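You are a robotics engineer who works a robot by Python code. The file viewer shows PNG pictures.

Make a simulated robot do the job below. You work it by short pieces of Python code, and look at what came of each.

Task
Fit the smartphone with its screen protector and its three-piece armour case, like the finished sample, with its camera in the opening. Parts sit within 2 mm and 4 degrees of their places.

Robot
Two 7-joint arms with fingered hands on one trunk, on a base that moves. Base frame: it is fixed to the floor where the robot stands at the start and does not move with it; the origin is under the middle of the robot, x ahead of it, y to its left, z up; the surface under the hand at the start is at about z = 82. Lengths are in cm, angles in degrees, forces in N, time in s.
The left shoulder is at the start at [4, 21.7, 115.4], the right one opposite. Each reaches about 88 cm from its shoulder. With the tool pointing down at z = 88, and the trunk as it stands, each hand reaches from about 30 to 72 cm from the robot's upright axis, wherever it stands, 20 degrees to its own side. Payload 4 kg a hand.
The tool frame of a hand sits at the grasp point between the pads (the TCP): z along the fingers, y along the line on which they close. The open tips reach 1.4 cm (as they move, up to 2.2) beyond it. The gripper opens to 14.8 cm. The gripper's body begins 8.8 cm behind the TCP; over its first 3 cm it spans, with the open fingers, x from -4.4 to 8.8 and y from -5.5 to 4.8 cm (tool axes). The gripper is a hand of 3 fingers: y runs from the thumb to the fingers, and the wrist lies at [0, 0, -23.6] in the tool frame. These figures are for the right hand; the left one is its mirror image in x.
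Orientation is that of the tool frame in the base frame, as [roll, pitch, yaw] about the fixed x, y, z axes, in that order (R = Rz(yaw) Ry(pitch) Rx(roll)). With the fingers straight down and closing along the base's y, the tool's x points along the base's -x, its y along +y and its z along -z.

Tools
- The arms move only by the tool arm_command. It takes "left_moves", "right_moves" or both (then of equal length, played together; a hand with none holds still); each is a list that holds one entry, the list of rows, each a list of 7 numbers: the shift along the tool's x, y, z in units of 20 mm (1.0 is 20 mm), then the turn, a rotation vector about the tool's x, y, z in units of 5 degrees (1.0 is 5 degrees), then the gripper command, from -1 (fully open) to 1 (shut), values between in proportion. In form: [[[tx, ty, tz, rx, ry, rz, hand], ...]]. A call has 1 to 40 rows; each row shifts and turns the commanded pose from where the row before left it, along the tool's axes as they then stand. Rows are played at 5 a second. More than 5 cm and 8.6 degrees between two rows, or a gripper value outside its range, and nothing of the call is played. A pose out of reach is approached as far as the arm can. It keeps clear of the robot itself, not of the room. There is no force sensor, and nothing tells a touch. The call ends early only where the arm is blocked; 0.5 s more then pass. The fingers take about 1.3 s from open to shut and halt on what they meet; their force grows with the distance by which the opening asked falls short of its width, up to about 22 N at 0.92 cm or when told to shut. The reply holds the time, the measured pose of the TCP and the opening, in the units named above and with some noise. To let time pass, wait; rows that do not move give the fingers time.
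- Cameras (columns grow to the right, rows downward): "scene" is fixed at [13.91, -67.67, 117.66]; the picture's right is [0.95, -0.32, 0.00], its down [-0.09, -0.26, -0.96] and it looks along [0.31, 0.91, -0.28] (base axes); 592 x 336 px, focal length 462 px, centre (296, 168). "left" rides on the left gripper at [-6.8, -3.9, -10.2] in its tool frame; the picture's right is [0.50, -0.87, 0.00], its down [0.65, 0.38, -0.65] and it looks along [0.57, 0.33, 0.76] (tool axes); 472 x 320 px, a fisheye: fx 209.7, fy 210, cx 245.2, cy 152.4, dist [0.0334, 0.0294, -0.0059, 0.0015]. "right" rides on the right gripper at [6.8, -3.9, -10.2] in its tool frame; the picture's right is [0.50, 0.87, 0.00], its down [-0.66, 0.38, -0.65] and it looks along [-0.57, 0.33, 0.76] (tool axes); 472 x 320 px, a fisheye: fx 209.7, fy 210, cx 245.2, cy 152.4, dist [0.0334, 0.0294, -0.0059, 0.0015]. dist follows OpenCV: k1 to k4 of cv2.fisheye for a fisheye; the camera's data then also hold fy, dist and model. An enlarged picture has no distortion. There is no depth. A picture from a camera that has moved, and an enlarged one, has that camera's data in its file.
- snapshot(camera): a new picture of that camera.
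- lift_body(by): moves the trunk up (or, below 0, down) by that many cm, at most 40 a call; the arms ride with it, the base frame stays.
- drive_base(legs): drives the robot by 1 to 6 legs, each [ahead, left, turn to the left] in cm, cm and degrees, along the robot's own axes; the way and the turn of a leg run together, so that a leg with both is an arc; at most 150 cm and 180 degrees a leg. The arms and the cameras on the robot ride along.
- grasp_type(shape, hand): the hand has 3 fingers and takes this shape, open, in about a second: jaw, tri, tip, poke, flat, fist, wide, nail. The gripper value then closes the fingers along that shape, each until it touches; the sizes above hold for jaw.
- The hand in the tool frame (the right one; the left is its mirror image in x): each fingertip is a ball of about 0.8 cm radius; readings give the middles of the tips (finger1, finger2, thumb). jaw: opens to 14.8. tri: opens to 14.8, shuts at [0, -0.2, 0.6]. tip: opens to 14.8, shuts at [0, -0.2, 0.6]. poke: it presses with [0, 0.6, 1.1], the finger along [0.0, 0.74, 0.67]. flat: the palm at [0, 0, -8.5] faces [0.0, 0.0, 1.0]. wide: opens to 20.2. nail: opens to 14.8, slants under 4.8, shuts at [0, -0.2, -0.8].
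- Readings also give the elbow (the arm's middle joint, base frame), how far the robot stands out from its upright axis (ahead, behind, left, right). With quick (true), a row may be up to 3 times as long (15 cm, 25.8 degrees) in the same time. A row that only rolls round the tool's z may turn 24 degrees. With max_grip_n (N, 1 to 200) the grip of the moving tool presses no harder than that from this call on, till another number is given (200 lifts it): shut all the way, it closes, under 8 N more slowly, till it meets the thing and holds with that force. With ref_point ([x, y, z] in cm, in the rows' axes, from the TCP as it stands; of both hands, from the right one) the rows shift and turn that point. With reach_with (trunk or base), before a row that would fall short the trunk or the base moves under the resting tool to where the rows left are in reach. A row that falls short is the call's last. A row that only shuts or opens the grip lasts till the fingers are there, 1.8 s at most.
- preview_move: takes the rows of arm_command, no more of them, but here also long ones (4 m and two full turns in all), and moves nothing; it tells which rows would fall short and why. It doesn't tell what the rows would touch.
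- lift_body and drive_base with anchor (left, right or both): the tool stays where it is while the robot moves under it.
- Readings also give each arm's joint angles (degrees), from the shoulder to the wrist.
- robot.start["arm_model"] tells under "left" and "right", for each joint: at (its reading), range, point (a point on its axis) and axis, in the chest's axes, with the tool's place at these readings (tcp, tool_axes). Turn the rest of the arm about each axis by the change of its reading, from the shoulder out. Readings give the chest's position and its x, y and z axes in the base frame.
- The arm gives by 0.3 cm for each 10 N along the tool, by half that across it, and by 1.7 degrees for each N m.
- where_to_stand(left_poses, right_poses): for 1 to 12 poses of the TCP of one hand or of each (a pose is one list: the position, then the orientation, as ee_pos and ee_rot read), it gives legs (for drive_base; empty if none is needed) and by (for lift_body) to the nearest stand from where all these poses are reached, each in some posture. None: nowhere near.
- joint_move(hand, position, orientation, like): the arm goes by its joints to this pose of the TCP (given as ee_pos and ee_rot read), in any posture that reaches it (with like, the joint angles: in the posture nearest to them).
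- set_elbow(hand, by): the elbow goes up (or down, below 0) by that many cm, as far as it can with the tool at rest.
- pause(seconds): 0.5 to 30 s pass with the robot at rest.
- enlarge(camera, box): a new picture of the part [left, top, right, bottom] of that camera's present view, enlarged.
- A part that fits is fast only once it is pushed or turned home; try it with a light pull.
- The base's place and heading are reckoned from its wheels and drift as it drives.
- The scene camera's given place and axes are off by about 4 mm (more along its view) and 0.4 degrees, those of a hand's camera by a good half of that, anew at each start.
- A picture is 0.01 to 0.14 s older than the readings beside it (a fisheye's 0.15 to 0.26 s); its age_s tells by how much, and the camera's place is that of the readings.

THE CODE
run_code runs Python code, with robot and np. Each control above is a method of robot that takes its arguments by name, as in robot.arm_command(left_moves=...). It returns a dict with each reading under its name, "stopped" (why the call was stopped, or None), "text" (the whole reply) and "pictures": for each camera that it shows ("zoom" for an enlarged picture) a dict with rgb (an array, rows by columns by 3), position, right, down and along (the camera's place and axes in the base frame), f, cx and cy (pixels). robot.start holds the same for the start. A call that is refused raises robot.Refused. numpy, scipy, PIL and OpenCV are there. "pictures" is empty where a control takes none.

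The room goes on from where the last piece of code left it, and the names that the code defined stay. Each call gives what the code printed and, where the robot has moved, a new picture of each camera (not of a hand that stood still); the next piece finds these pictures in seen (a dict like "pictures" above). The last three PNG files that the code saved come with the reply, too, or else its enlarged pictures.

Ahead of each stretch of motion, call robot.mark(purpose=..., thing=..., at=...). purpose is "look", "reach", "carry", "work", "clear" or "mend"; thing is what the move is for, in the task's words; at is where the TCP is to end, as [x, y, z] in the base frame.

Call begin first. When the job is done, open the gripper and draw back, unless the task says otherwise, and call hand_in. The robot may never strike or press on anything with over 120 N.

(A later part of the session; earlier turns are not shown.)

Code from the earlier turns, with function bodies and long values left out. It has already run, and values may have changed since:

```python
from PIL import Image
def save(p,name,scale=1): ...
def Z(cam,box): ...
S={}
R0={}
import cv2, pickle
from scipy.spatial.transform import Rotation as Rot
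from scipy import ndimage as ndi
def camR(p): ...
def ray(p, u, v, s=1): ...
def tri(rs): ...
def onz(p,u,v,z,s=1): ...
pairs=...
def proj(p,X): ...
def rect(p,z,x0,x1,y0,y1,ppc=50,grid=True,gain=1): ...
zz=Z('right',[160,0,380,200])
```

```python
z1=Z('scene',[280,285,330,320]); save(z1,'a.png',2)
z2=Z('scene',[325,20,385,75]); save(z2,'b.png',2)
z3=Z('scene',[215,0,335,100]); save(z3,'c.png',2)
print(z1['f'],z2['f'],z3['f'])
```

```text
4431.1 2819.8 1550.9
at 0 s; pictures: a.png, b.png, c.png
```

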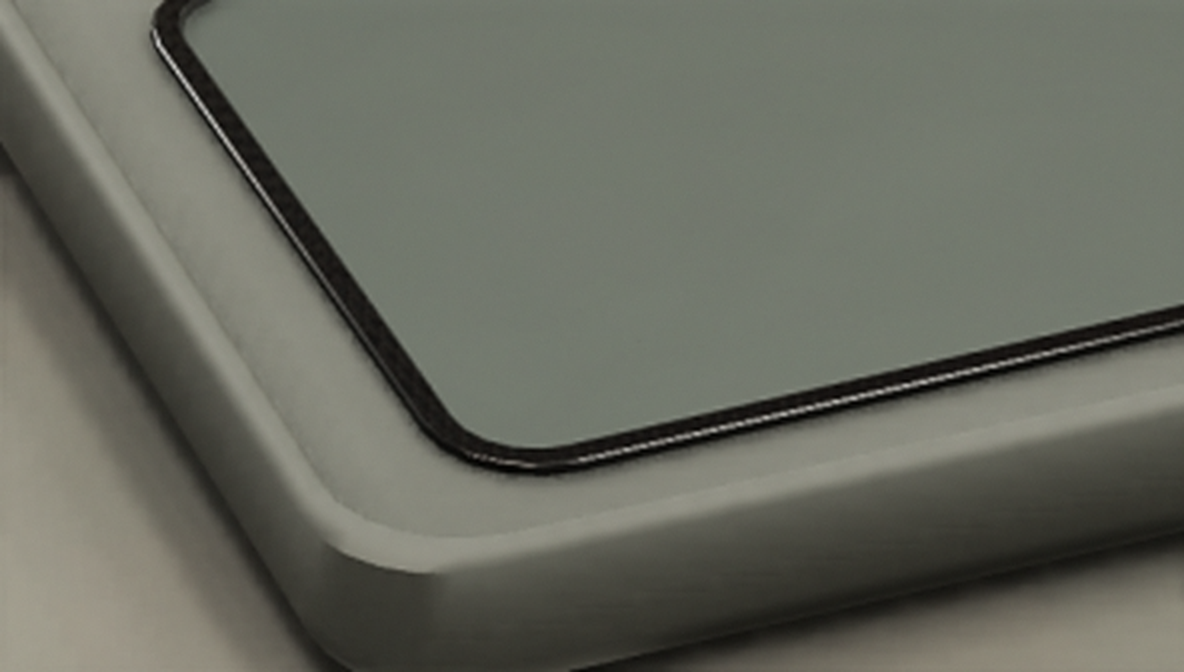

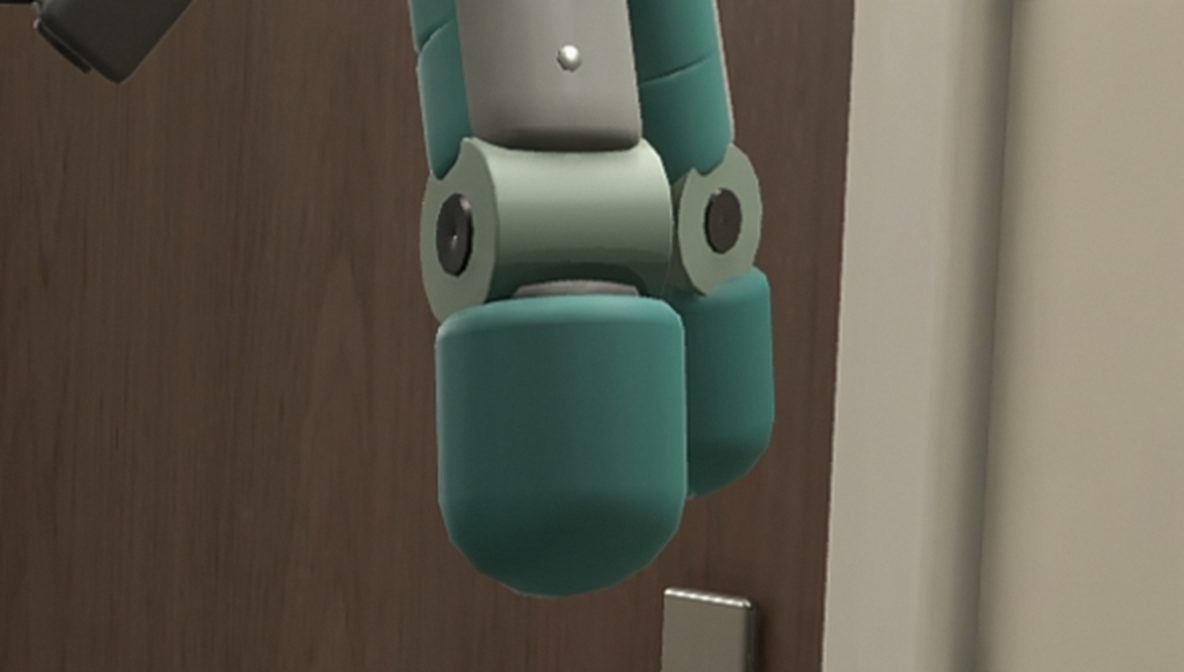

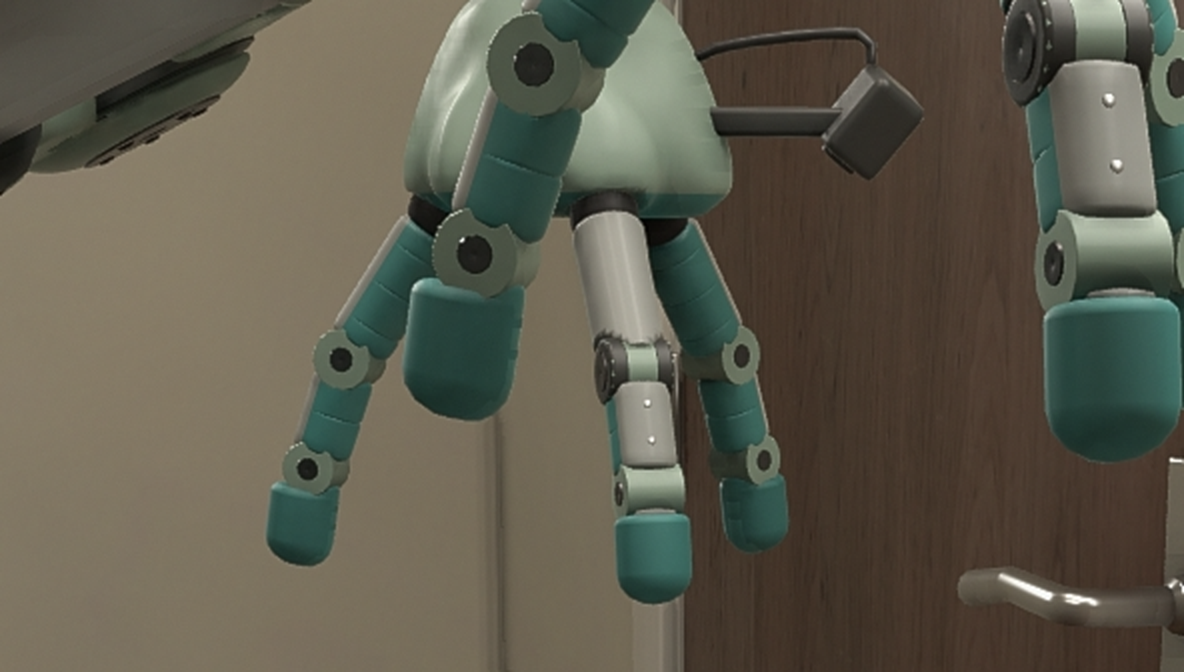

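```python
z1=Z('scene',[240,22,280,62]); save(z1,'a.png',2)
z2=Z('right',[75,45,155,125]); save(z2,'b.png',2)
z3=Z('right',[335,45,415,125]); save(z3,'c.png',2)
print(z1['f'],z2['f'],z3['f'])
```

```text
3877.2 729.7 731.7
at 0 s; pictures: a.png, b.png, c.png
```

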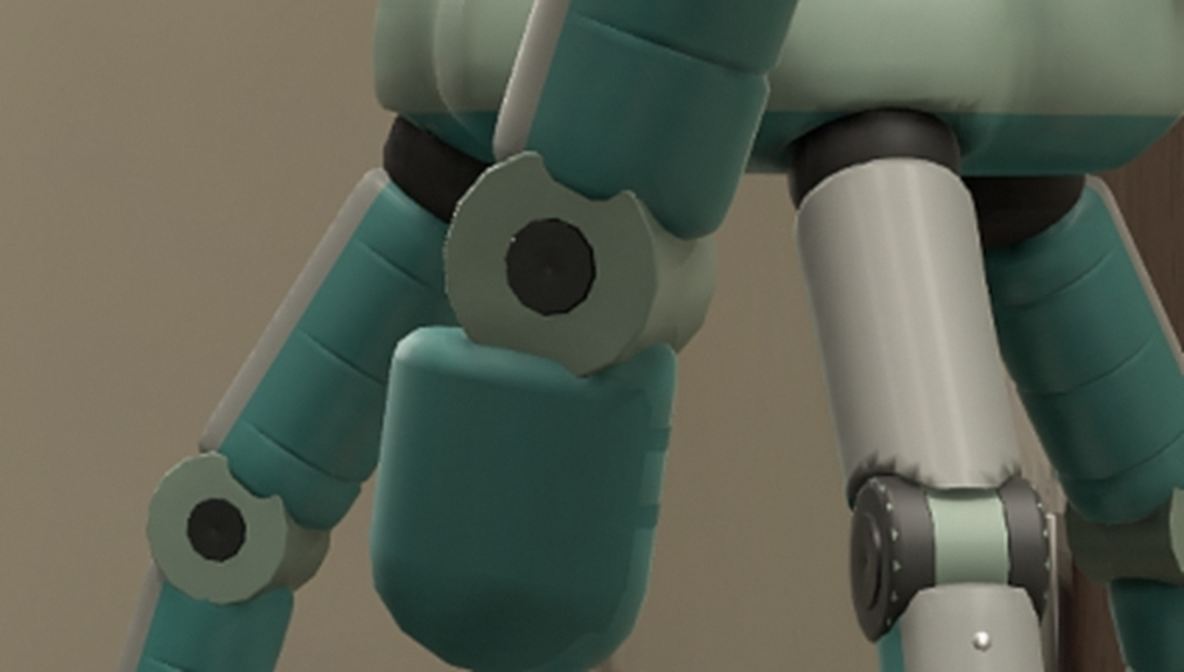

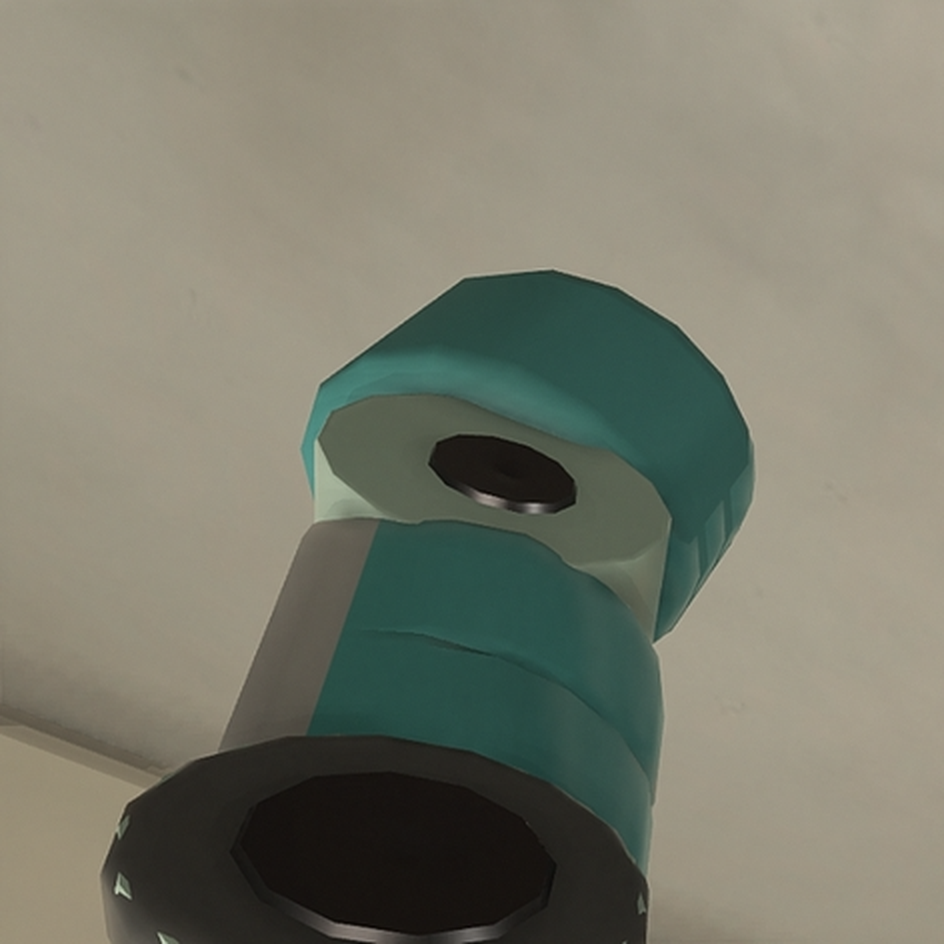

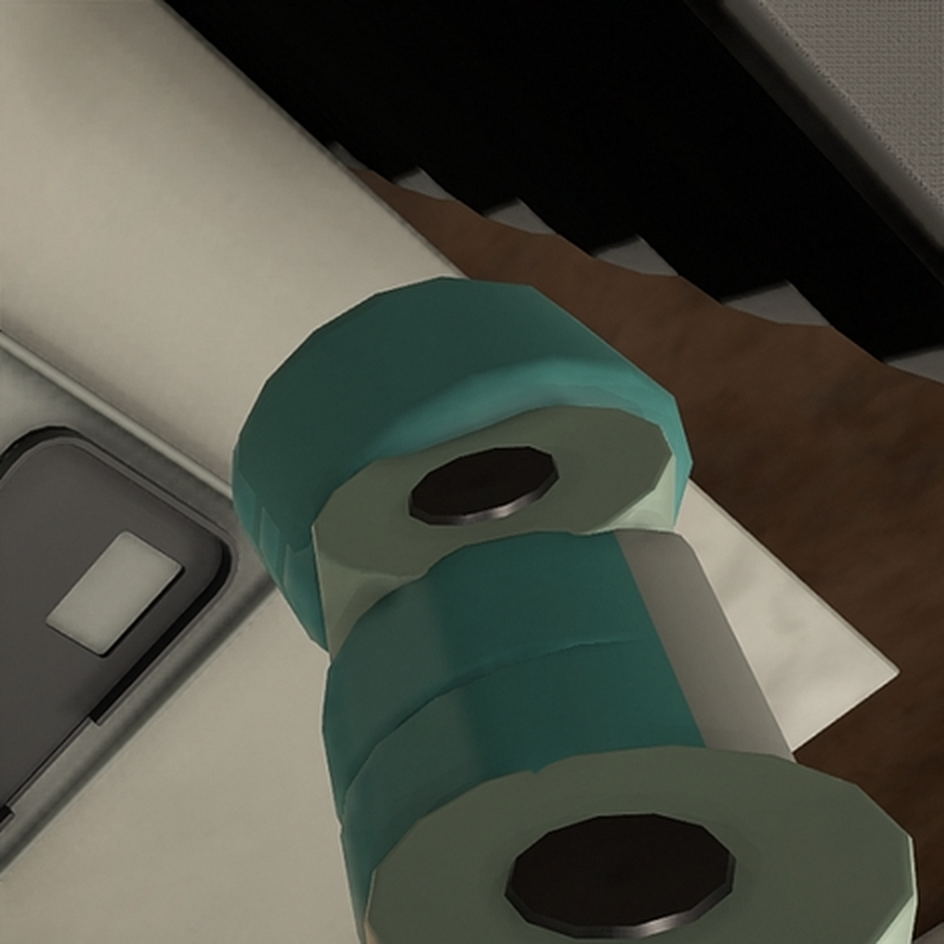

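```python
Image.fromarray(np.vstack([rect(R0['orange'],84.48,47,67,3,14,55),rect(S['orange'],84.48,47,67,3,14,55)])).save('a.png')
Image.fromarray(np.vstack([rect(R0['black'],84.2,27,47,3,14,55,gain=1.6),rect(S['black'],84.2,27,47,3,14,55,gain=1.6)])).save('b.png')
Image.fromarray(np.vstack([rect(R0['frame'],83.8,46,66,-7,4,55,gain=1.6),rect(S['frame'],83.8,46,66,-7,4,55,gain=1.6)])).save('c.png')
```

```text
at 0 s; pictures: a.png, b.png, c.png
```

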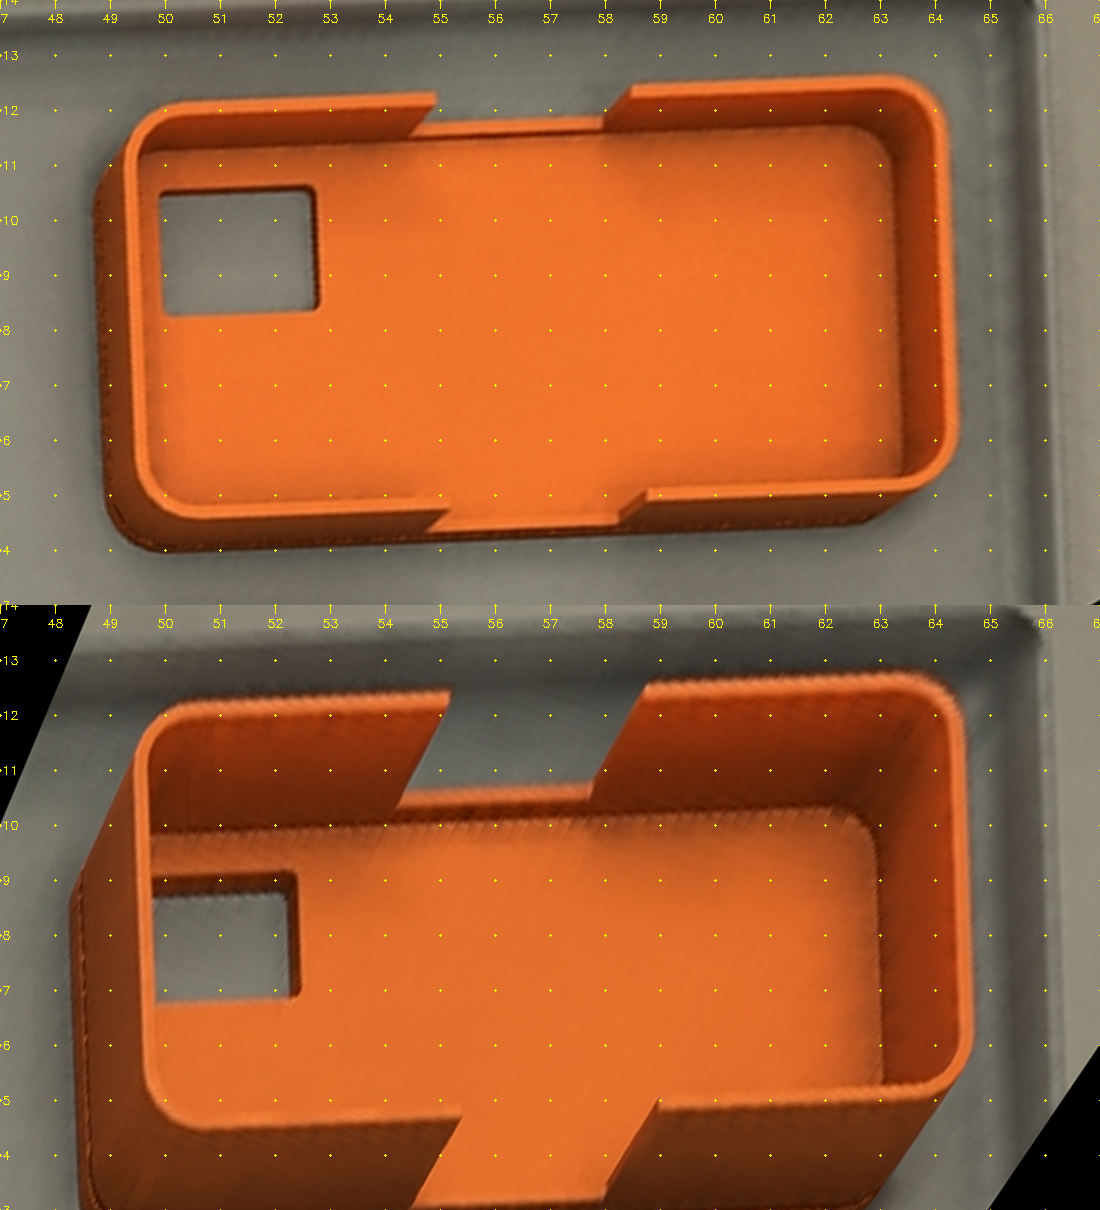

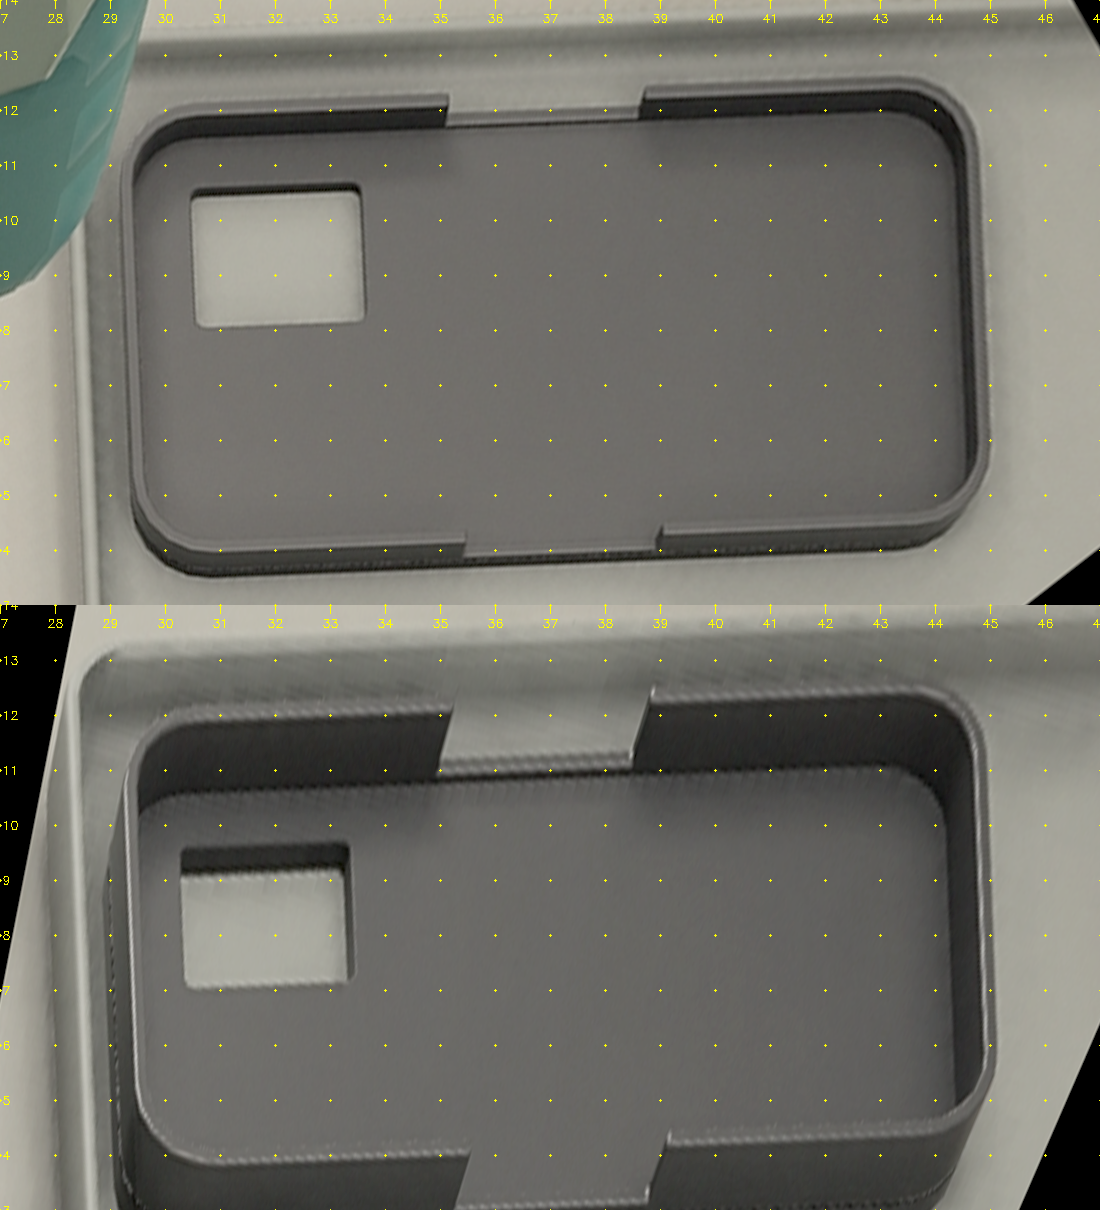

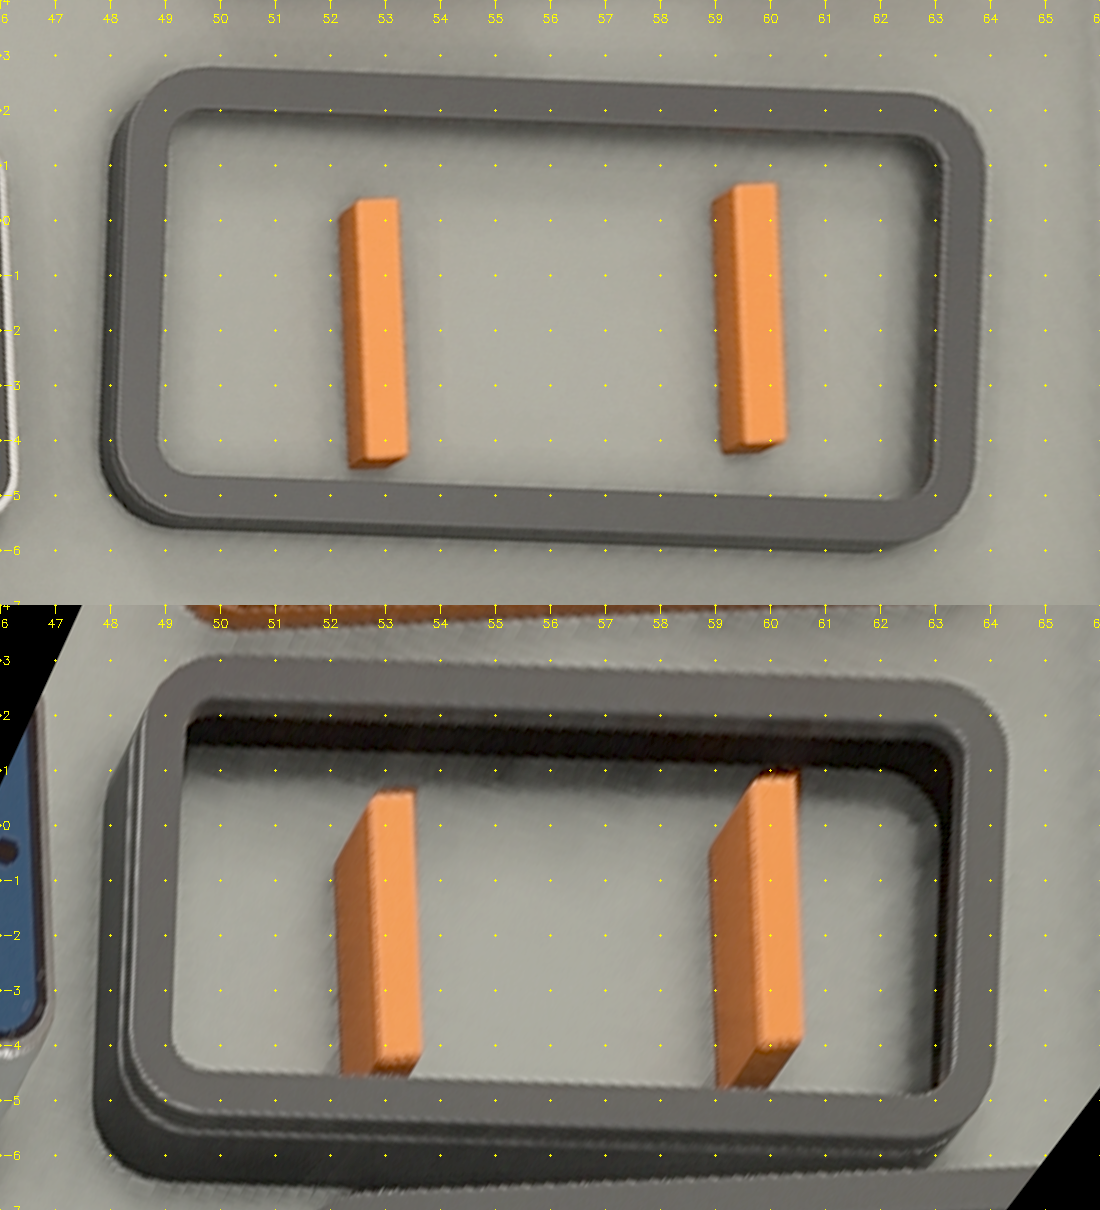

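```python
from scipy.spatial.transform import Slerp
def Rrpy(r): return Rot.from_euler('xyz',r,degrees=True)
def Rdown(yaw):  # yaw 0: tool y along base +y ; positive = ccw from above
    return Rot.from_euler('z',yaw,degrees=True)*Rrpy([180,0,180])
st={'last':robot.start}
cmd={h:[np.array(robot.start[h+'_ee_pos'],float),Rrpy(robot.start[h+'_ee_rot']),-1.0] for h in('left','right')}
def G(op): return float(np.clip(1-op/7.4,-1,1))
def plan(h,wps,v=3.0,w=8.0,ease=True,start=None):
    """wps: list of (pos,R,grip[,nrows]) -> list of absolute poses"""
    p0,R0_,g0=start or cmd[h]; out=[]
    for wp in wps:
        p,R,g=wp[:3]; p=p0 if p is None else np.array(p,float); R=R0_ if R is None else R; g=g0 if g is None else g
        d=np.linalg.norm(p-p0); rv=(R0_.inv()*R).as_rotvec(); a=np.degrees(np.linalg.norm(rv))
        n=wp[3] if len(wp)>3 else max(1,int(np.ceil(max(d/v,a/w))))
        for i in range(1,n+1):
            s=i/n; out.append((p0+(p-p0)*s,R0_*Rot.from_rotvec(rv*s),g0+(g-g0)*s))
        p0,R0_,g0=p,R,g
    return out
def torows(h,poses):
    p0,R0_,_=cmd[h]; rows=[]
    for p,R,g in poses:
        rows.append([*map(float,R0_.inv().apply(p-p0)/2),*map(float,np.degrees((R0_.inv()*R).as_rotvec())/5),float(np.clip(g,-1,1))]); p0,R0_=p,R
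    return rows
def tips(r,h='right'):
    return np.array(r[h+'_ee_pos'])+Rrpy(r[h+'_ee_rot']).apply(np.array(r[h+'_fingertips']))
def show(r,h):
    e=np.array(r[h+'_ee_pos'])-cmd[h][0]; er=np.degrees((Rrpy(r[h+'_ee_rot'])*cmd[h][1].inv()).as_rotvec())
    print(h,'t',r['clock'],'stopped',r['stopped'],'pos',r[h+'_ee_pos'],'rot',r[h+'_ee_rot'],'err',e.round(2),er.round(1),'open',r[h+'_opening'],'\n  tips',r[h+'_fingertips'],'J',r[h+'_joint angles'])
def play(h,poses,**kw):
    r=robot.arm_command(**{h+'_moves':[torows(h,poses)]},**kw)
    cmd[h]=list(poses[-1]); st['last']=r; show(r,h)
    if r['stopped']: print(r['text'])
    return r
def go(h,wps,v=3.0,w=8.0,**kw): return play(h,plan(h,wps,v,w),**kw)
def prev(h,wps,v=3.0,w=8.0):
    r=robot.preview_move(**{h+'_moves':[torows(h,plan(h,wps,v,w))]}); print(r['text'])
prev('right',[([41.1,-13.6,100],Rdown(93),G(8.1)),([41.1,-13.6,84.4],None,None)])
# visual tip bottom vs reading
zt=Z('scene',[325,20,385,75]); T=tips(robot.start); print(T); print(proj(zt,T)*2, proj(zt,T-[0,0,0.8])*2)
```

```text
every row is in reach
right fingertips at the last pose, as now bent (base frame): [[37.2, -21.0, 83.9], [36.4, -6.8, 83.9], [49.1, -13.2, 83.9]]
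[[ 28.187 -10.877 114.787]
 [ 42.387 -10.931 114.787]
 [ 35.286 -23.139 114.726]]
[[-579.97   486.983]
 [ 693.472  466.213]
 [ 586.693  550.016]] [[-578.234  567.983]
 [ 690.518  541.625]
 [ 583.413  645.844]]
at 0 s; pictures: scene, 024_zoom.png
```

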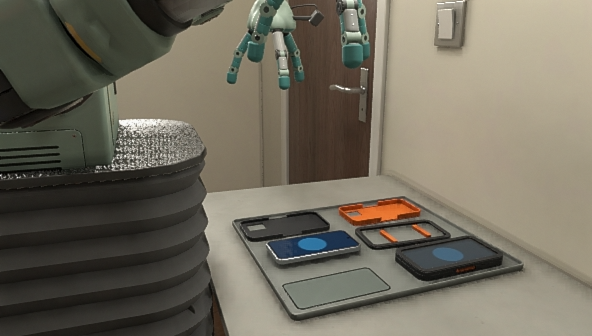

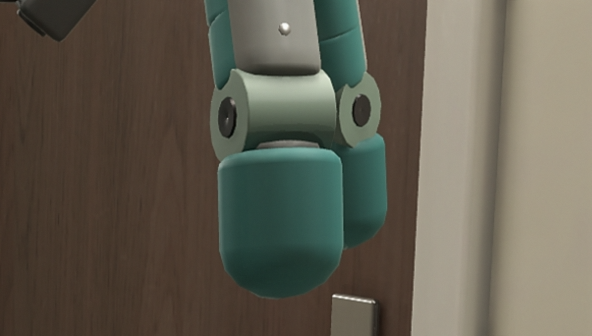

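```python
S0=dict(S); R0['start']=robot.start
robot.mark(purpose='reach',thing='screen protector',at=[41.1,-13.6,84.0])
r=robot.grasp_type(shape='nail',hand='right'); show(r,'right')
r=go('right',[([41.1,-13.6,98],Rdown(93),G(8.1))])
print(r['text'])
```

```text
right t 0.9 stopped None pos [35.3, -14.98, 115.33] rot [-180.0, -0.1, 179.9] err [ 0.01 -0.03  0.  ] [-0.1  0.1  0. ] open 14.78 
  tips [[7.11, 4.06, 0.55], [-7.09, 4.03, 0.55], [-0.01, -8.19, 0.59]] J [114.4, 36.3, -72.2, 117.0, -108.5, 137.5, 127.3]
right t 4.9 stopped None pos [40.99, -13.68, 98.21] rot [-180.0, -0.1, -87.0] err [-0.11 -0.08  0.21] [-0.1 -0.   0. ] open 8.11 
  tips [[4.24, 2.36, 0.58], [-4.21, 2.46, 0.67], [-0.02, -4.73, 0.61]] J [100.9, 36.4, -90.8, 120.5, -115.5, 110.2, 45.4]
clock: 4.9
left_ee_pos: [39.25, 22.42, 108.76]
left_ee_rot: [-180.0, -0.2, -179.8]
left_opening: 14.8
left_shape: jaw
left_fingertips: [[-7.11, 4.18, 0.57], [7.08, 4.15, 0.61], [-0.03, -8.18, 0.62]]
left_joint angles: [109.6, 48.9, -81.1, 118.5, -114.4, 130.9, -63.9]
left_elbow: [28.58, 47.12, 124.66]
right_ee_pos: [40.99, -13.68, 98.21]
right_ee_rot: [-180.0, -0.1, -87.0]
right_opening: 8.11
right_shape: nail
right_fingertips: [[4.24, 2.36, 0.58], [-4.21, 2.46, 0.67], [-0.02, -4.73, 0.61]]
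right_joint angles: [100.9, 36.4, -90.8, 120.5, -115.5, 110.2, 45.4]
right_elbow: [34.78, -41.02, 121.2]
right joints allow a turn about the tool's z of: [160.0, -220.0]
trunk travel left (down, up): [-32.5, 18.1]
robot x, y, heading: [0.06, -0.35, 0.1]
stands out: [49.0, 27.6, 54.1, 47.1]
chest position: [0.54, 0.08, 115.39]
chest axes: [[1.0, 0.0, -0.0043], [0.0, 1.0, -0.0004], [0.0043, 0.0004, 1.0]]
at 5 s; pictures: scene, right
```

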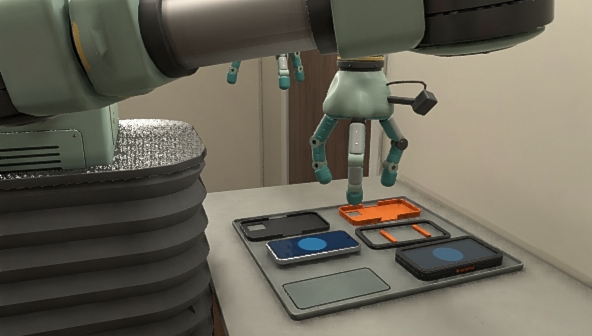

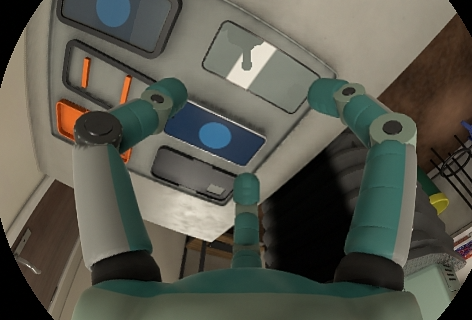

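```python
r1=r
zf=Z('scene',[305,150,415,212]); save(zf,'a.png',2)
R1={}
R1['prot']=Z('right',[195,5,325,125]); save(R1['prot'],'b.png',2)
R1['phone']=Z('right',[145,90,275,215]); save(R1['phone'],'c.png',2)
R1['frame']=Z('right',[50,20,190,160]); R1['sample']=Z('right',[60,0,200,100])
T=tips(r); print(T); print(proj(zf,T)*2, proj(zf,T-[0,0,0.8])*2)
for k in('position','right','down','along'): print(R1['prot'][k])
```

```text
[[ 38.855 -18.039  97.637]
 [ 38.313  -9.606  97.533]
 [ 45.713 -13.414  97.6  ]]
[[570.238 543.684]
 [252.738 348.947]
 [891.064 373.434]] [[567.725 607.574]
 [251.57  406.196]
 [887.706 431.679]]
[ 45.25 -20.29 108.44]
[-0.838 -0.545 -0.   ]
[-0.413  0.635  0.653]
[-0.356  0.547 -0.757]
at 5 s; pictures: a.png, b.png, c.png
```

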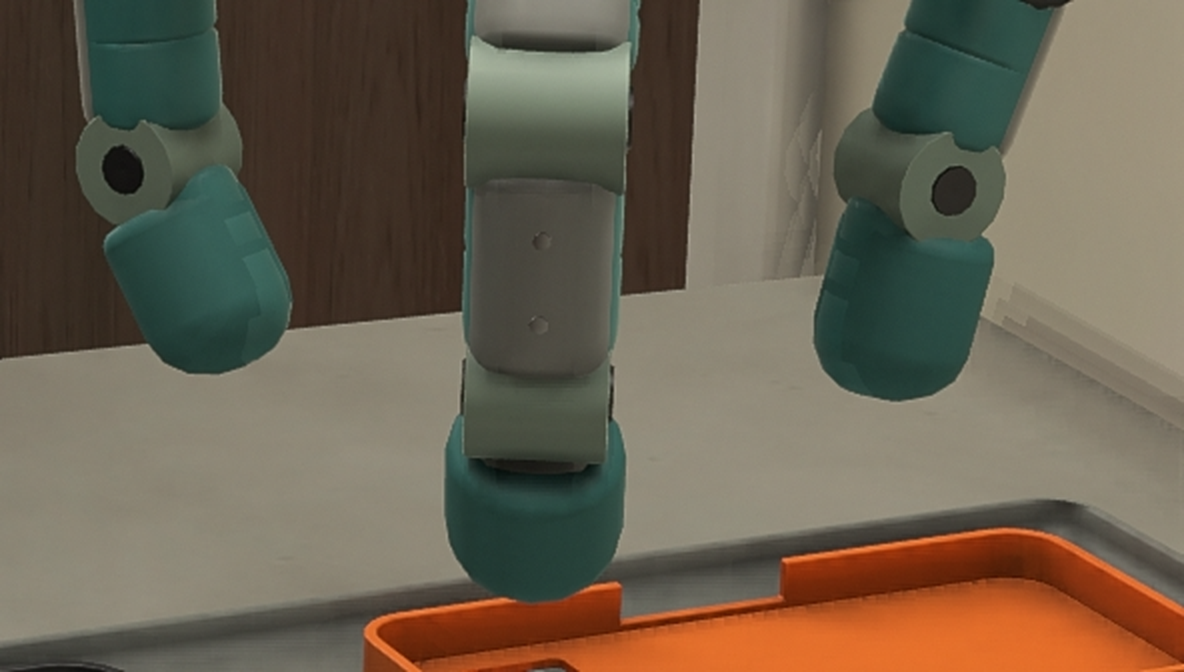

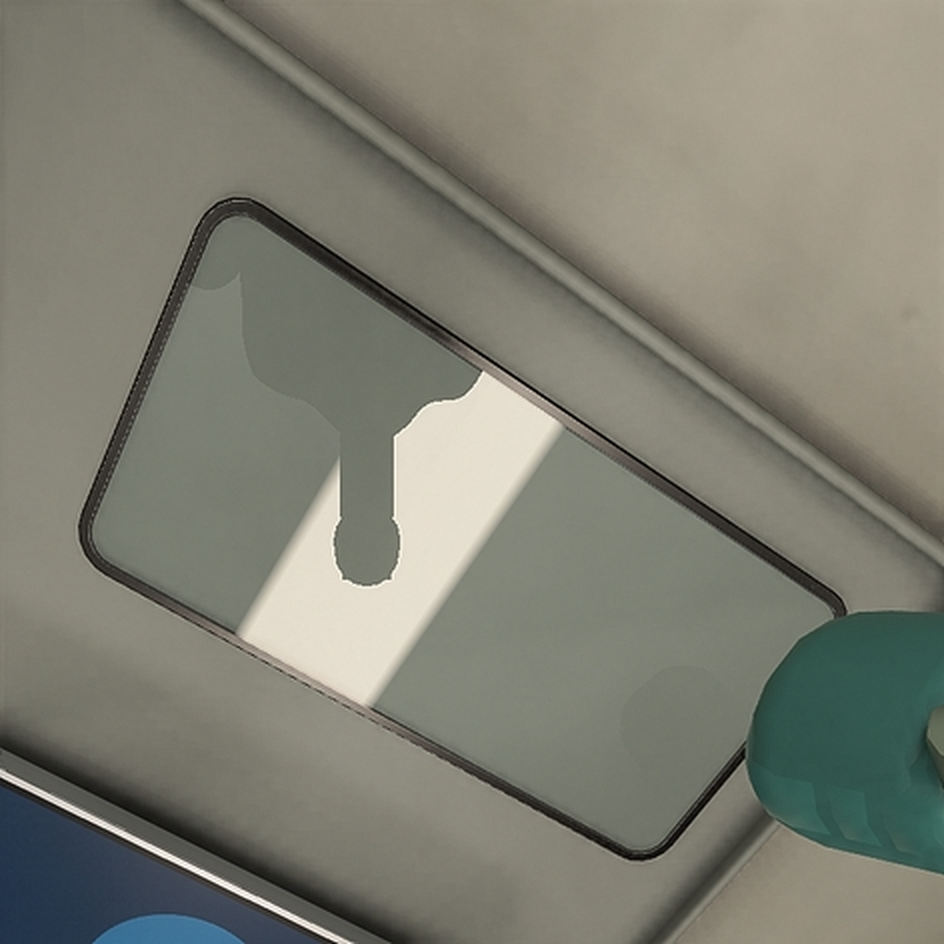

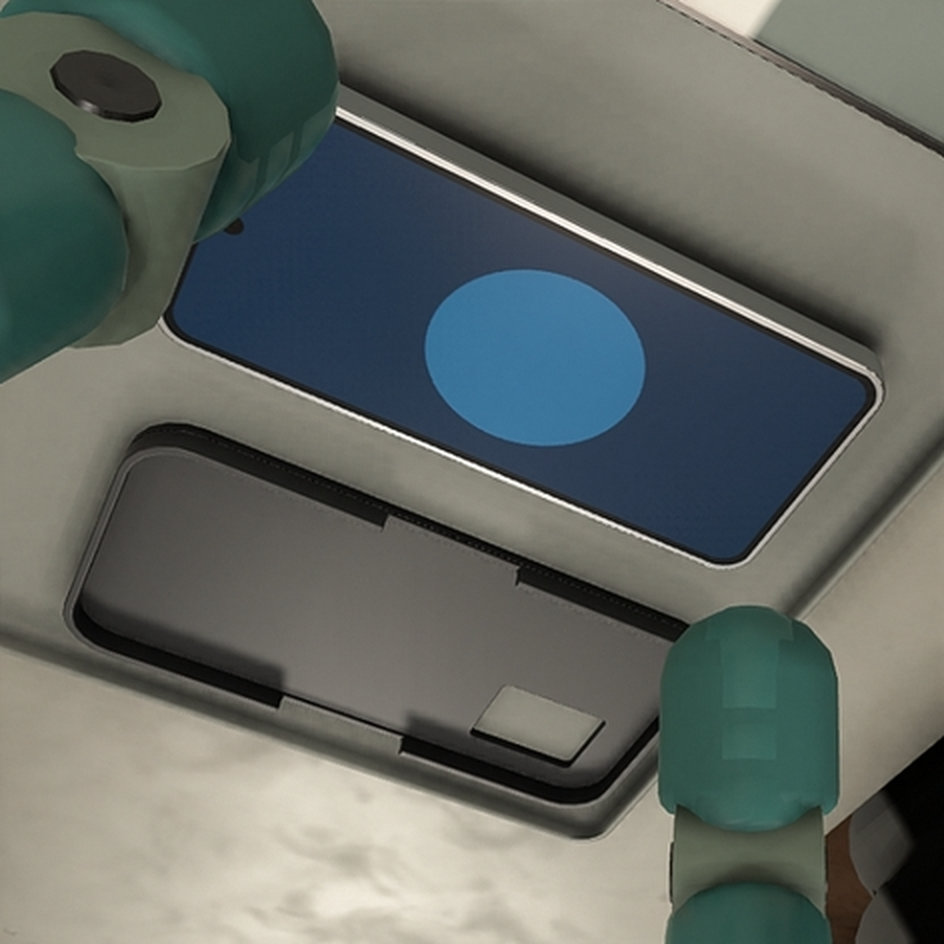

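```python
def rrpts(L,W,r,t):
    """t: array (n,2): segment id 0..7, fraction. returns pts, normals (2d)"""
    seg=t[:,0].astype(int); s=t[:,1]; a=L/2-r; b=W/2-r
    k=seg//2; iscorner=seg%2==1
    ang=(k+np.where(iscorner,s,0))*np.pi/2
    n=np.c_[np.cos(ang),np.sin(ang)]
    C=np.array([[a,-b],[a,b],[-a,b],[-a,-b],[a,-b]])
    c=np.where(iscorner[:,None],C[k+1],C[k]+(C[k+1]-C[k])*s[:,None])
    return c+r*n,n
def tlist(nl=30,ns=16,nc=4,notch=False):
    t=[]
    for seg in range(8):
        n=nc if seg%2 else (ns if seg in(0,4) else nl)
        for s in (np.arange(n)+.5)/n:
            if notch and seg in(2,6) and abs(s-.5)<0.19: continue
            t.append((seg,s))
    return np.array(t)
P={}
def setobj(o,x,y,z,yaw,rx=0,ry=0): P.update({o+'.x':x,o+'.y':y,o+'.z':z,o+'.yaw':yaw,o+'.rx':rx,o+'.ry':ry})
def opose(P,o):
    if o+'.x' not in P: raise KeyError(o)
    return np.array([P[o+'.x'],P[o+'.y'],P[o+'.z']]),Rot.from_euler('xyz',[P[o+'.rx'],P[o+'.ry'],P[o+'.yaw']],degrees=True)
# curve: name -> (L,W,r,ztop,zbot,kind,channel,polarity,notch,xoff); z relative to object's origin (its top)
CUR={
 'ph.circ':dict(L='c.D',W='c.D',r=None,z1=0,z0=0,ch=(0,.5,.5),pol=-1,x='c.x'),
 'ph.scr':dict(L='scr.L',W='scr.W',r='scr.r',z1=0,z0=0,ch=(-1,0,1),pol=-1),
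 'ph.dot':dict(L='dot.D',W='dot.D',r=None,z1=0,z0=0,ch=(-1,0,1),pol=1,x='dot.x'),
 'pr.out':dict(L='pr.L',W='pr.W',r='pr.r',z1=0,z0='pr.h',ch=(.33,.33,.33),pol=1),
 'pr.in':dict(L='pri.L',W='pri.W',r='pri.r',z1=0,z0=0,ch=(.33,.33,.33),pol=-1),
 'li.out':dict(L='li.L',W='li.W',r='li.r',z1=0,z0='li.h',ch=(1,0,-1),pol=-1,notch=True),
 'li.topo':dict(L='li.L',W='li.W',r='li.r',z1=0,z0=0,ch=(.5,.5,0),pol=-1,notch=True,only='near'),
 'li.topi':dict(L='lii.L',W='lii.W',r='lii.r',z1=0,z0=0,ch=(.5,.5,0),pol=1,notch=True,only='far'),
 'sh.out':dict(L='sh.L',W='sh.W',r='sh.r',z1=0,z0='sh.h',ch=(.33,.33,.33),pol=1,notch=True),
 'sh.topi':dict(L='shi.L',W='shi.W',r='shi.r',z1=0,z0=0,ch=(.33,.33,.33),pol=1,notch=True,only='far'),
 'fr.out':dict(L='fr.L',W='fr.W',r='fr.r',z1=0,z0='fr.h',ch=(.33,.33,.33),pol=1),
 'fr.topo':dict(L='fr.L',W='fr.W',r='fr.r',z1=0,z0=0,ch=(.33,.33,.33),pol=-1,only='near'),
 'fr.in':dict(L='fri.L',W='fri.W',r='fri.r',z1=0,z0=0,ch=(.33,.33,.33),pol=-1,only='near'),
}
P.update({'c.D':4.65,'c.x':-0.2,'scr.L':13.9,'scr.W':6.4,'scr.r':0.6,'dot.D':0.46,'dot.x':6.42,'pr.L':14.4,'pr.W':6.9,'pr.r':0.85,'pr.h':0.1,'pri.L':14.0,'pri.W':6.5,'pri.r':0.65,
 'li.L':15.0,'li.W':7.6,'li.r':1.2,'li.h':1.4,'lii.L':14.55,'lii.W':7.15,'lii.r':1.0,'sh.L':15.6,'sh.W':8.25,'sh.r':1.5,'sh.h':1.1,'shi.L':15.15,'shi.W':7.8,'shi.r':1.3,
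 'fr.L':15.65,'fr.W':8.25,'fr.r':1.5,'fr.h':0.85,'fri.L':14.2,'fri.W':6.7,'fri.r':0.75})
setobj('ph',38.68,-2.58,84.73,2.2); setobj('pr',37.97,-13.75,83.12,3.0); setobj('li',56.85,8.55,84.48,2.0); setobj('sh',37.12,8.25,84.2,2.1); setobj('fr',55.98,-1.5,83.9,-2.1); setobj('sa',57.9,-12.3,84.45,2.2)
def val(P,k): return P[k] if isinstance(k,str) else k
def curve(P,o,cn,t,campos,flags=None):
    c=CUR[cn]; L=val(P,c['L']);W=val(P,c['W']); r=L/2 if c['r'] is None else val(P,c['r'])
    q,n=rrpts(L,W,r,t); q=q+[val(P,c.get('x',0)),0]
    p,R=opose(P,o); N=R.apply(np.c_[n,np.zeros(len(n))])
    if flags is None:
        X=p+R.apply(np.c_[q,np.zeros(len(q))]); flags=((campos-X)*N).sum(1)>0
    z=np.where(flags,-val(P,c['z0']),-val(P,c['z1']))
    return p+R.apply(np.c_[q,z]),N,flags
def ensure(pre):
    for a in('tx','ty','tz','ax','ay','az'): P.setdefault(pre+'.'+a,0.0)
def dpose(P,pre):
    return np.array([P[pre+'.'+a] for a in('tx','ty','tz')]),Rot.from_rotvec(np.radians([P[pre+'.'+a] for a in('ax','ay','az')]))
def cal(P,p,cam,pid=None):
    R=camR(p); pos=np.array(p['position'],float)
    for pre in ([pid] if pid else [])+['cam_'+cam]:
        t,dR=dpose(P,pre); pos=pos+R@t; R=R@dR.as_matrix()
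    q=dict(p); q['position']=pos; q['right'],q['down'],q['along']=R[:,0],R[:,1],R[:,2]; return q
for c in('scene','right','left'): ensure('cam_'+c)
def measure(view,o,cn,rng=0.25,ming=3,mask=None):
    p,cam,pid=view
    if pid: ensure(pid)
    q=cal(P,p,cam,pid); c=CUR[cn]
    t=tlist(notch=c.get('notch',False)) if c['r'] is not None else np.array([(s,f) for s in(1,3,5,7) for f in (np.arange(10)+.5)/10])
    if cn=='ph.dot': t=t[::3]
    X,N,fl=curve(P,o,cn,t,q['position'])
    facing=((q['position']-X)*N).sum(1)/np.linalg.norm(q['position']-X,axis=1)
    keep=np.ones(len(t),bool)
    if c.get('only')=='near': keep&=facing>0.15
    if c.get('only')=='far': keep&=facing<-0.15
    if mask is not None: keep&=mask(X,t)
    up=opose(P,o)[1].apply([0,0,1]); Tn=np.cross(up,N)
    uv=proj(q,X); du=proj(q,X+0.01*Tn)-uv; du/=np.linalg.norm(du,axis=1)[:,None]
    n=np.c_[du[:,1],-du[:,0]]; dn=((proj(q,X+0.01*N)-uv)*n).sum(1); n*=np.sign(dn)[:,None]
    img=np.asarray(p['rgb'],float)@np.array(c['ch']); H,Wd=img.shape
    ppc=q['f']/np.linalg.norm(q['position']-X,axis=1).mean(); m=max(2.0,rng*ppc*0.8)
    s=np.arange(-m-2,m+2.01,0.25); prof=0
    for k in(-2,-1,0,1,2):
        pts=uv[:,None,:]+s[None,:,None]*n[:,None,:]+k*du[:,None,:]*(0.4 if cn=='ph.dot' else 1)
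        prof=prof+ndi.map_coordinates(img,[pts[...,1],pts[...,0]],order=1,mode='nearest')/5
    g=ndi.gaussian_filter1d(prof,2.5,axis=1,order=1)*4*c['pol']
    g[:,:8]=-99; g[:,-8:]=-99
    i=g.argmax(1); ar=np.arange(len(i)); gm=g[ar,i]
    keep&=(gm>ming)&(i>8)&(i<len(s)-9)&(uv[:,0]>m+3)&(uv[:,0]<Wd-m-4)&(uv[:,1]>m+3)&(uv[:,1]<H-m-4)
    i=np.clip(i,1,len(s)-2); den=g[ar,i-1]-2*gm+g[ar,i+1]; off=np.where(den<0,0.5*(g[ar,i-1]-g[ar,i+1])/np.minimum(den,-1e-9),0)
    e=uv+(s[i]+off*0.25)[:,None]*n
    rgb=np.asarray(p['rgb'],float)
    for sg in(-4,4):   # drop points on the teal fingers
        pp=np.clip(np.round(e+sg*n).astype(int),0,[Wd-1,H-1]); cc=rgb[pp[:,1],pp[:,0]]
        keep&=~((cc[:,1]>cc[:,0]*1.3+3)&(cc[:,1]>cc[:,2]*0.95))
    return dict(view=view,o=o,cn=cn,t=t[keep],fl=fl[keep],e=e[keep],n=n[keep])
def resid(P,ob,cache=None):
    p,cam,pid=ob['view']
    q=cal(P,p,cam,pid); X,_,_=curve(P,ob['o'],ob['cn'],ob['t'],None,ob['fl'])
    return ((proj(q,X)-ob['e'])*ob['n']).sum(1)
def deps(ob):
    c=CUR[ob['cn']]; d={v for v in c.values() if isinstance(v,str)}
    return d,(ob['o']+'.','cam_'+ob['view'][1]+'.',str(ob['view'][2])+'.')
def solve(obs,free,prior={},sig=0.5,its=8,extra=None):
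    obs=[o for o in obs if len(o['t'])>0]; free=list(free); D=[deps(o) for o in obs]
    for it in range(its):
        H=np.zeros((len(free),)*2); b=np.zeros(len(free))
        blocks=[(lambda P,ob=ob:resid(P,ob)/sig,[i for i,k in enumerate(free) if k in d or k.startswith(pre)],True) for ob,(d,pre) in zip(obs,D)]
        if extra: blocks.append((extra,list(range(len(free))),False))
        for fn,idx,rob in blocks:
            if not idx: continue
            r0=fn(P); J=np.zeros((len(r0),len(idx)))
            for j,i in enumerate(idx):
                k=free[i]; P[k]+=1e-4; J[:,j]=(fn(P)-r0)/1e-4; P[k]-=1e-4
            w=1/(1+(r0/(1.5 if it>2 else 5))**2)*min(1,25/len(r0)) if rob else np.ones(len(r0))
            H[np.ix_(idx,idx)]+=J.T@(J*w[:,None]); b[idx]+=J.T@(w*r0)
        for i,k in enumerate(free):
            mu,s=prior.get(k,(P[k],3.0)); H[i,i]+=1/s**2; b[i]+=(P[k]-mu)/s**2
        dx=-np.linalg.solve(H,b)
        for i,k in enumerate(free): P[k]+=dx[i]
    return dict(zip(free,np.sqrt(np.diag(np.linalg.inv(H)))))
def draw(view,obs,scale=2,gain=1.3):
    p=view[0]; im=cv2.resize((255*(np.asarray(p['rgb'])/255.)**(1/gain)).astype(np.uint8),None,fx=scale,fy=scale,interpolation=cv2.INTER_CUBIC)
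    for ob in obs:
        if ob['view'][0] is not p or len(ob['t'])==0: continue
        r=resid(P,ob)
        for e,rr in zip(ob['e'],r): cv2.circle(im,tuple(np.round((e+.5)*scale-.5).astype(int).tolist()),2,(0,255,0) if abs(rr)<0.8 else (255,0,255),-1)
    return im
OC={'ph':['ph.circ','ph.scr','ph.dot'],'pr':['pr.out','pr.in'],'li':['li.out','li.topo','li.topi'],'sh':['sh.out','sh.topi'],'fr':['fr.out','fr.topo','fr.in'],'sa':['ph.circ']}
nm={'phone':'ph','prot':'pr','orange':'li','black':'sh','frame':'fr','sample':'sa'}
VO=[((S0[k],'scene',None),o) for k,o in nm.items()]+[((R0[k],'right','v0'),o) for k,o in nm.items()]
VO+=[((R1['prot'],'right','v1'),'pr'),((R1['phone'],'right','v1'),'ph'),((R1['phone'],'right','v1'),'sh'),((R1['frame'],'right','v1'),'fr')]
A6=('tx','ty','tz','ax','ay','az')
prior={}
for a in A6:
    prior['cam_scene.'+a]=(0,0.5 if a[0]=='t' else 0.4); prior['cam_right.'+a]=(0,0.22 if a[0]=='t' else 0.22); prior['cam_left.'+a]=(0,0.22)
def vprior(pid):
    ensure(pid)
    for a in A6: prior[pid+'.'+a]=(0,0.03 if a[0]=='t' else 0.05)
    return [pid+'.'+a for a in A6]
pose4=lambda o:[o+'.'+a for a in('x','y','z','yaw')]
shape=[k for k in P if k.split('.')[1] in('L','W','r','h','D')]+['c.x','dot.x']
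free=sum([pose4(o) for o in OC],[])+['cam_scene.'+a for a in A6]+['cam_right.'+a for a in A6]+vprior('v0')+vprior('v1')
for rng,fs in((0.45,False),(0.3,False),(0.18,True),(0.1,True)):
    obs=[measure(v,o,cn,rng) for v,o in VO for cn in (OC[o] if rng<0.4 else OC[o][:1])]
    sd=solve(obs,free+(shape if fs else []),prior,its=6)
for k in sd: print(k,round(P[k],3),round(sd[k],3),end=' | ')
print()
for ob in obs:
    if len(ob['t']): print(ob['view'][1:],ob['o'],ob['cn'],len(ob['t']),np.median(np.abs(resid(P,ob))).round(2),end=' ; ')
```

```text
ph.x 38.567 0.048 | ph.y -2.703 0.048 | ph.z 84.879 0.219 | ph.yaw 2.406 0.184 | pr.x 37.836 0.039 | pr.y -13.878 0.041 | pr.z 83.409 0.22 | pr.yaw 3.27 0.182 | li.x 56.767 0.098 | li.y 8.574 0.095 | li.z 84.486 0.22 | li.yaw 2.392 0.183 | sh.x 37.17 0.073 | sh.y 8.21 0.073 | sh.z 84.193 0.22 | sh.yaw 2.226 0.186 | fr.x 55.8 0.076 | fr.y -1.664 0.075 | fr.z 84.072 0.22 | fr.yaw -1.908 0.181 | sa.x 57.645 0.073 | sa.y -12.314 0.075 | sa.z 84.648 0.219 | sa.yaw 3.36 2.979 | cam_scene.tx -0.2 0.188 | cam_scene.ty -0.404 0.2 | cam_scene.tz 0.611 0.176 | cam_scene.ax -0.335 0.03 | cam_scene.ay 0.03 0.17 | cam_scene.az -0.119 0.054 | cam_right.tx 0.062 0.054 | cam_right.ty -0.073 0.136 | cam_right.tz -0.007 0.155 | cam_right.ax 0.017 0.047 | cam_right.ay -0.078 0.122 | cam_right.az -0.156 0.138 | v0.tx -0.001 0.03 | v0.ty 0.005 0.03 | v0.tz -0.005 0.03 | v0.ax -0.054 0.044 | v0.ay 0.017 0.045 | v0.az -0.01 0.04 | v1.tx 0.002 0.03 | v1.ty -0.006 0.03 | v1.tz 0.005 0.029 | v1.ax 0.055 0.044 | v1.ay -0.021 0.045 | v1.az 0.002 0.04 | c.D 4.627 0.014 | scr.L 13.613 0.04 | scr.W 6.213 0.02 | scr.r 0.625 0.03 | dot.D 0.45 0.009 | pr.L 14.359 0.041 | pr.W 6.937 0.022 | pr.r 0.911 0.029 | pr.h 0.008 0.008 | pri.L 13.826 0.04 | pri.W 6.361 0.021 |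 pri.r 0.584 0.029 | li.L 15.0 0.046 | li.W 7.572 0.026 | li.r 1.176 0.027 | li.h 1.112 0.007 | lii.L 14.489 0.047 | lii.W 7.07 0.029 | lii.r 0.901 0.044 | sh.L 15.348 0.045 | sh.W 7.687 0.031 | sh.r 1.152 0.036 | sh.h 1.304 0.016 | shi.L 14.88 0.046 | shi.W 7.691 0.033 | shi.r 1.116 0.054 | fr.L 15.56 0.047 | fr.W 8.127 0.026 | fr.r 1.447 0.027 | fr.h 0.685 0.008 | fri.L 14.036 0.044 | fri.W 6.612 0.024 | fri.r 0.692 0.045 | c.x -0.197 0.006 | dot.x 6.367 0.019 | 
('scene', None) ph ph.circ 40 0.12 ; ('scene', None) ph ph.scr 108 0.17 ; ('scene', None) ph ph.dot 14 0.08 ; ('scene', None) pr pr.out 97 0.11 ; ('scene', None) pr pr.in 108 0.27 ; ('scene', None) li li.out 84 0.11 ; ('scene', None) li li.topo 41 0.05 ; ('scene', None) li li.topi 41 0.09 ; ('scene', None) sh sh.out 74 0.11 ; ('scene', None) sh sh.topi 41 0.08 ; ('scene', None) fr fr.out 89 0.1 ; ('scene', None) fr fr.topo 53 0.17 ; ('scene', None) fr fr.in 41 0.09 ; ('scene', None) sa ph.circ 40 0.1 ; ('right', 'v0') ph ph.circ 40 0.14 ; ('right', 'v0') ph ph.scr 108 0.13 ; ('right', 'v0') ph ph.dot 14 0.11 ; ('right', 'v0') pr pr.out 108 0.15 ; ('right', 'v0') pr pr.in 106 0.21 ; ('right', 'v0') li li.out 84 0.1 ; ('right', 'v0') li li.topo 40 0.03 ; ('right', 'v0') li li.topi 42 0.07 ; ('right', 'v0') sh sh.out 81 0.15 ; ('right', 'v0') sh sh.topi 41 0.15 ; ('right', 'v0') fr fr.out 108 0.13 ; ('right', 'v0') fr fr.topo 51 0.12 ; ('right', 'v0') fr fr.in 51 0.06 ; ('right', 'v0') sa ph.circ 40 0.11 ; ('right', 'v1') pr pr.out 1 1.93 ; ('right', 'v1') pr pr.in 11 0.25 ; ('right', 'v1') ph ph.circ 4 0.6 ; ('right', 'v1') ph ph.scr 4 0.8 ; ('right', 'v1') sh sh.out 24 0.31 ; ('right', 'v1') sh sh.topi 31 0.32 ; ('right', 'v1') fr fr.out 3 0.26 ; ('right', 'v1') fr fr.topo 27 0.12 ;
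at 5 s; pictures: none, as the robot has not moved
```

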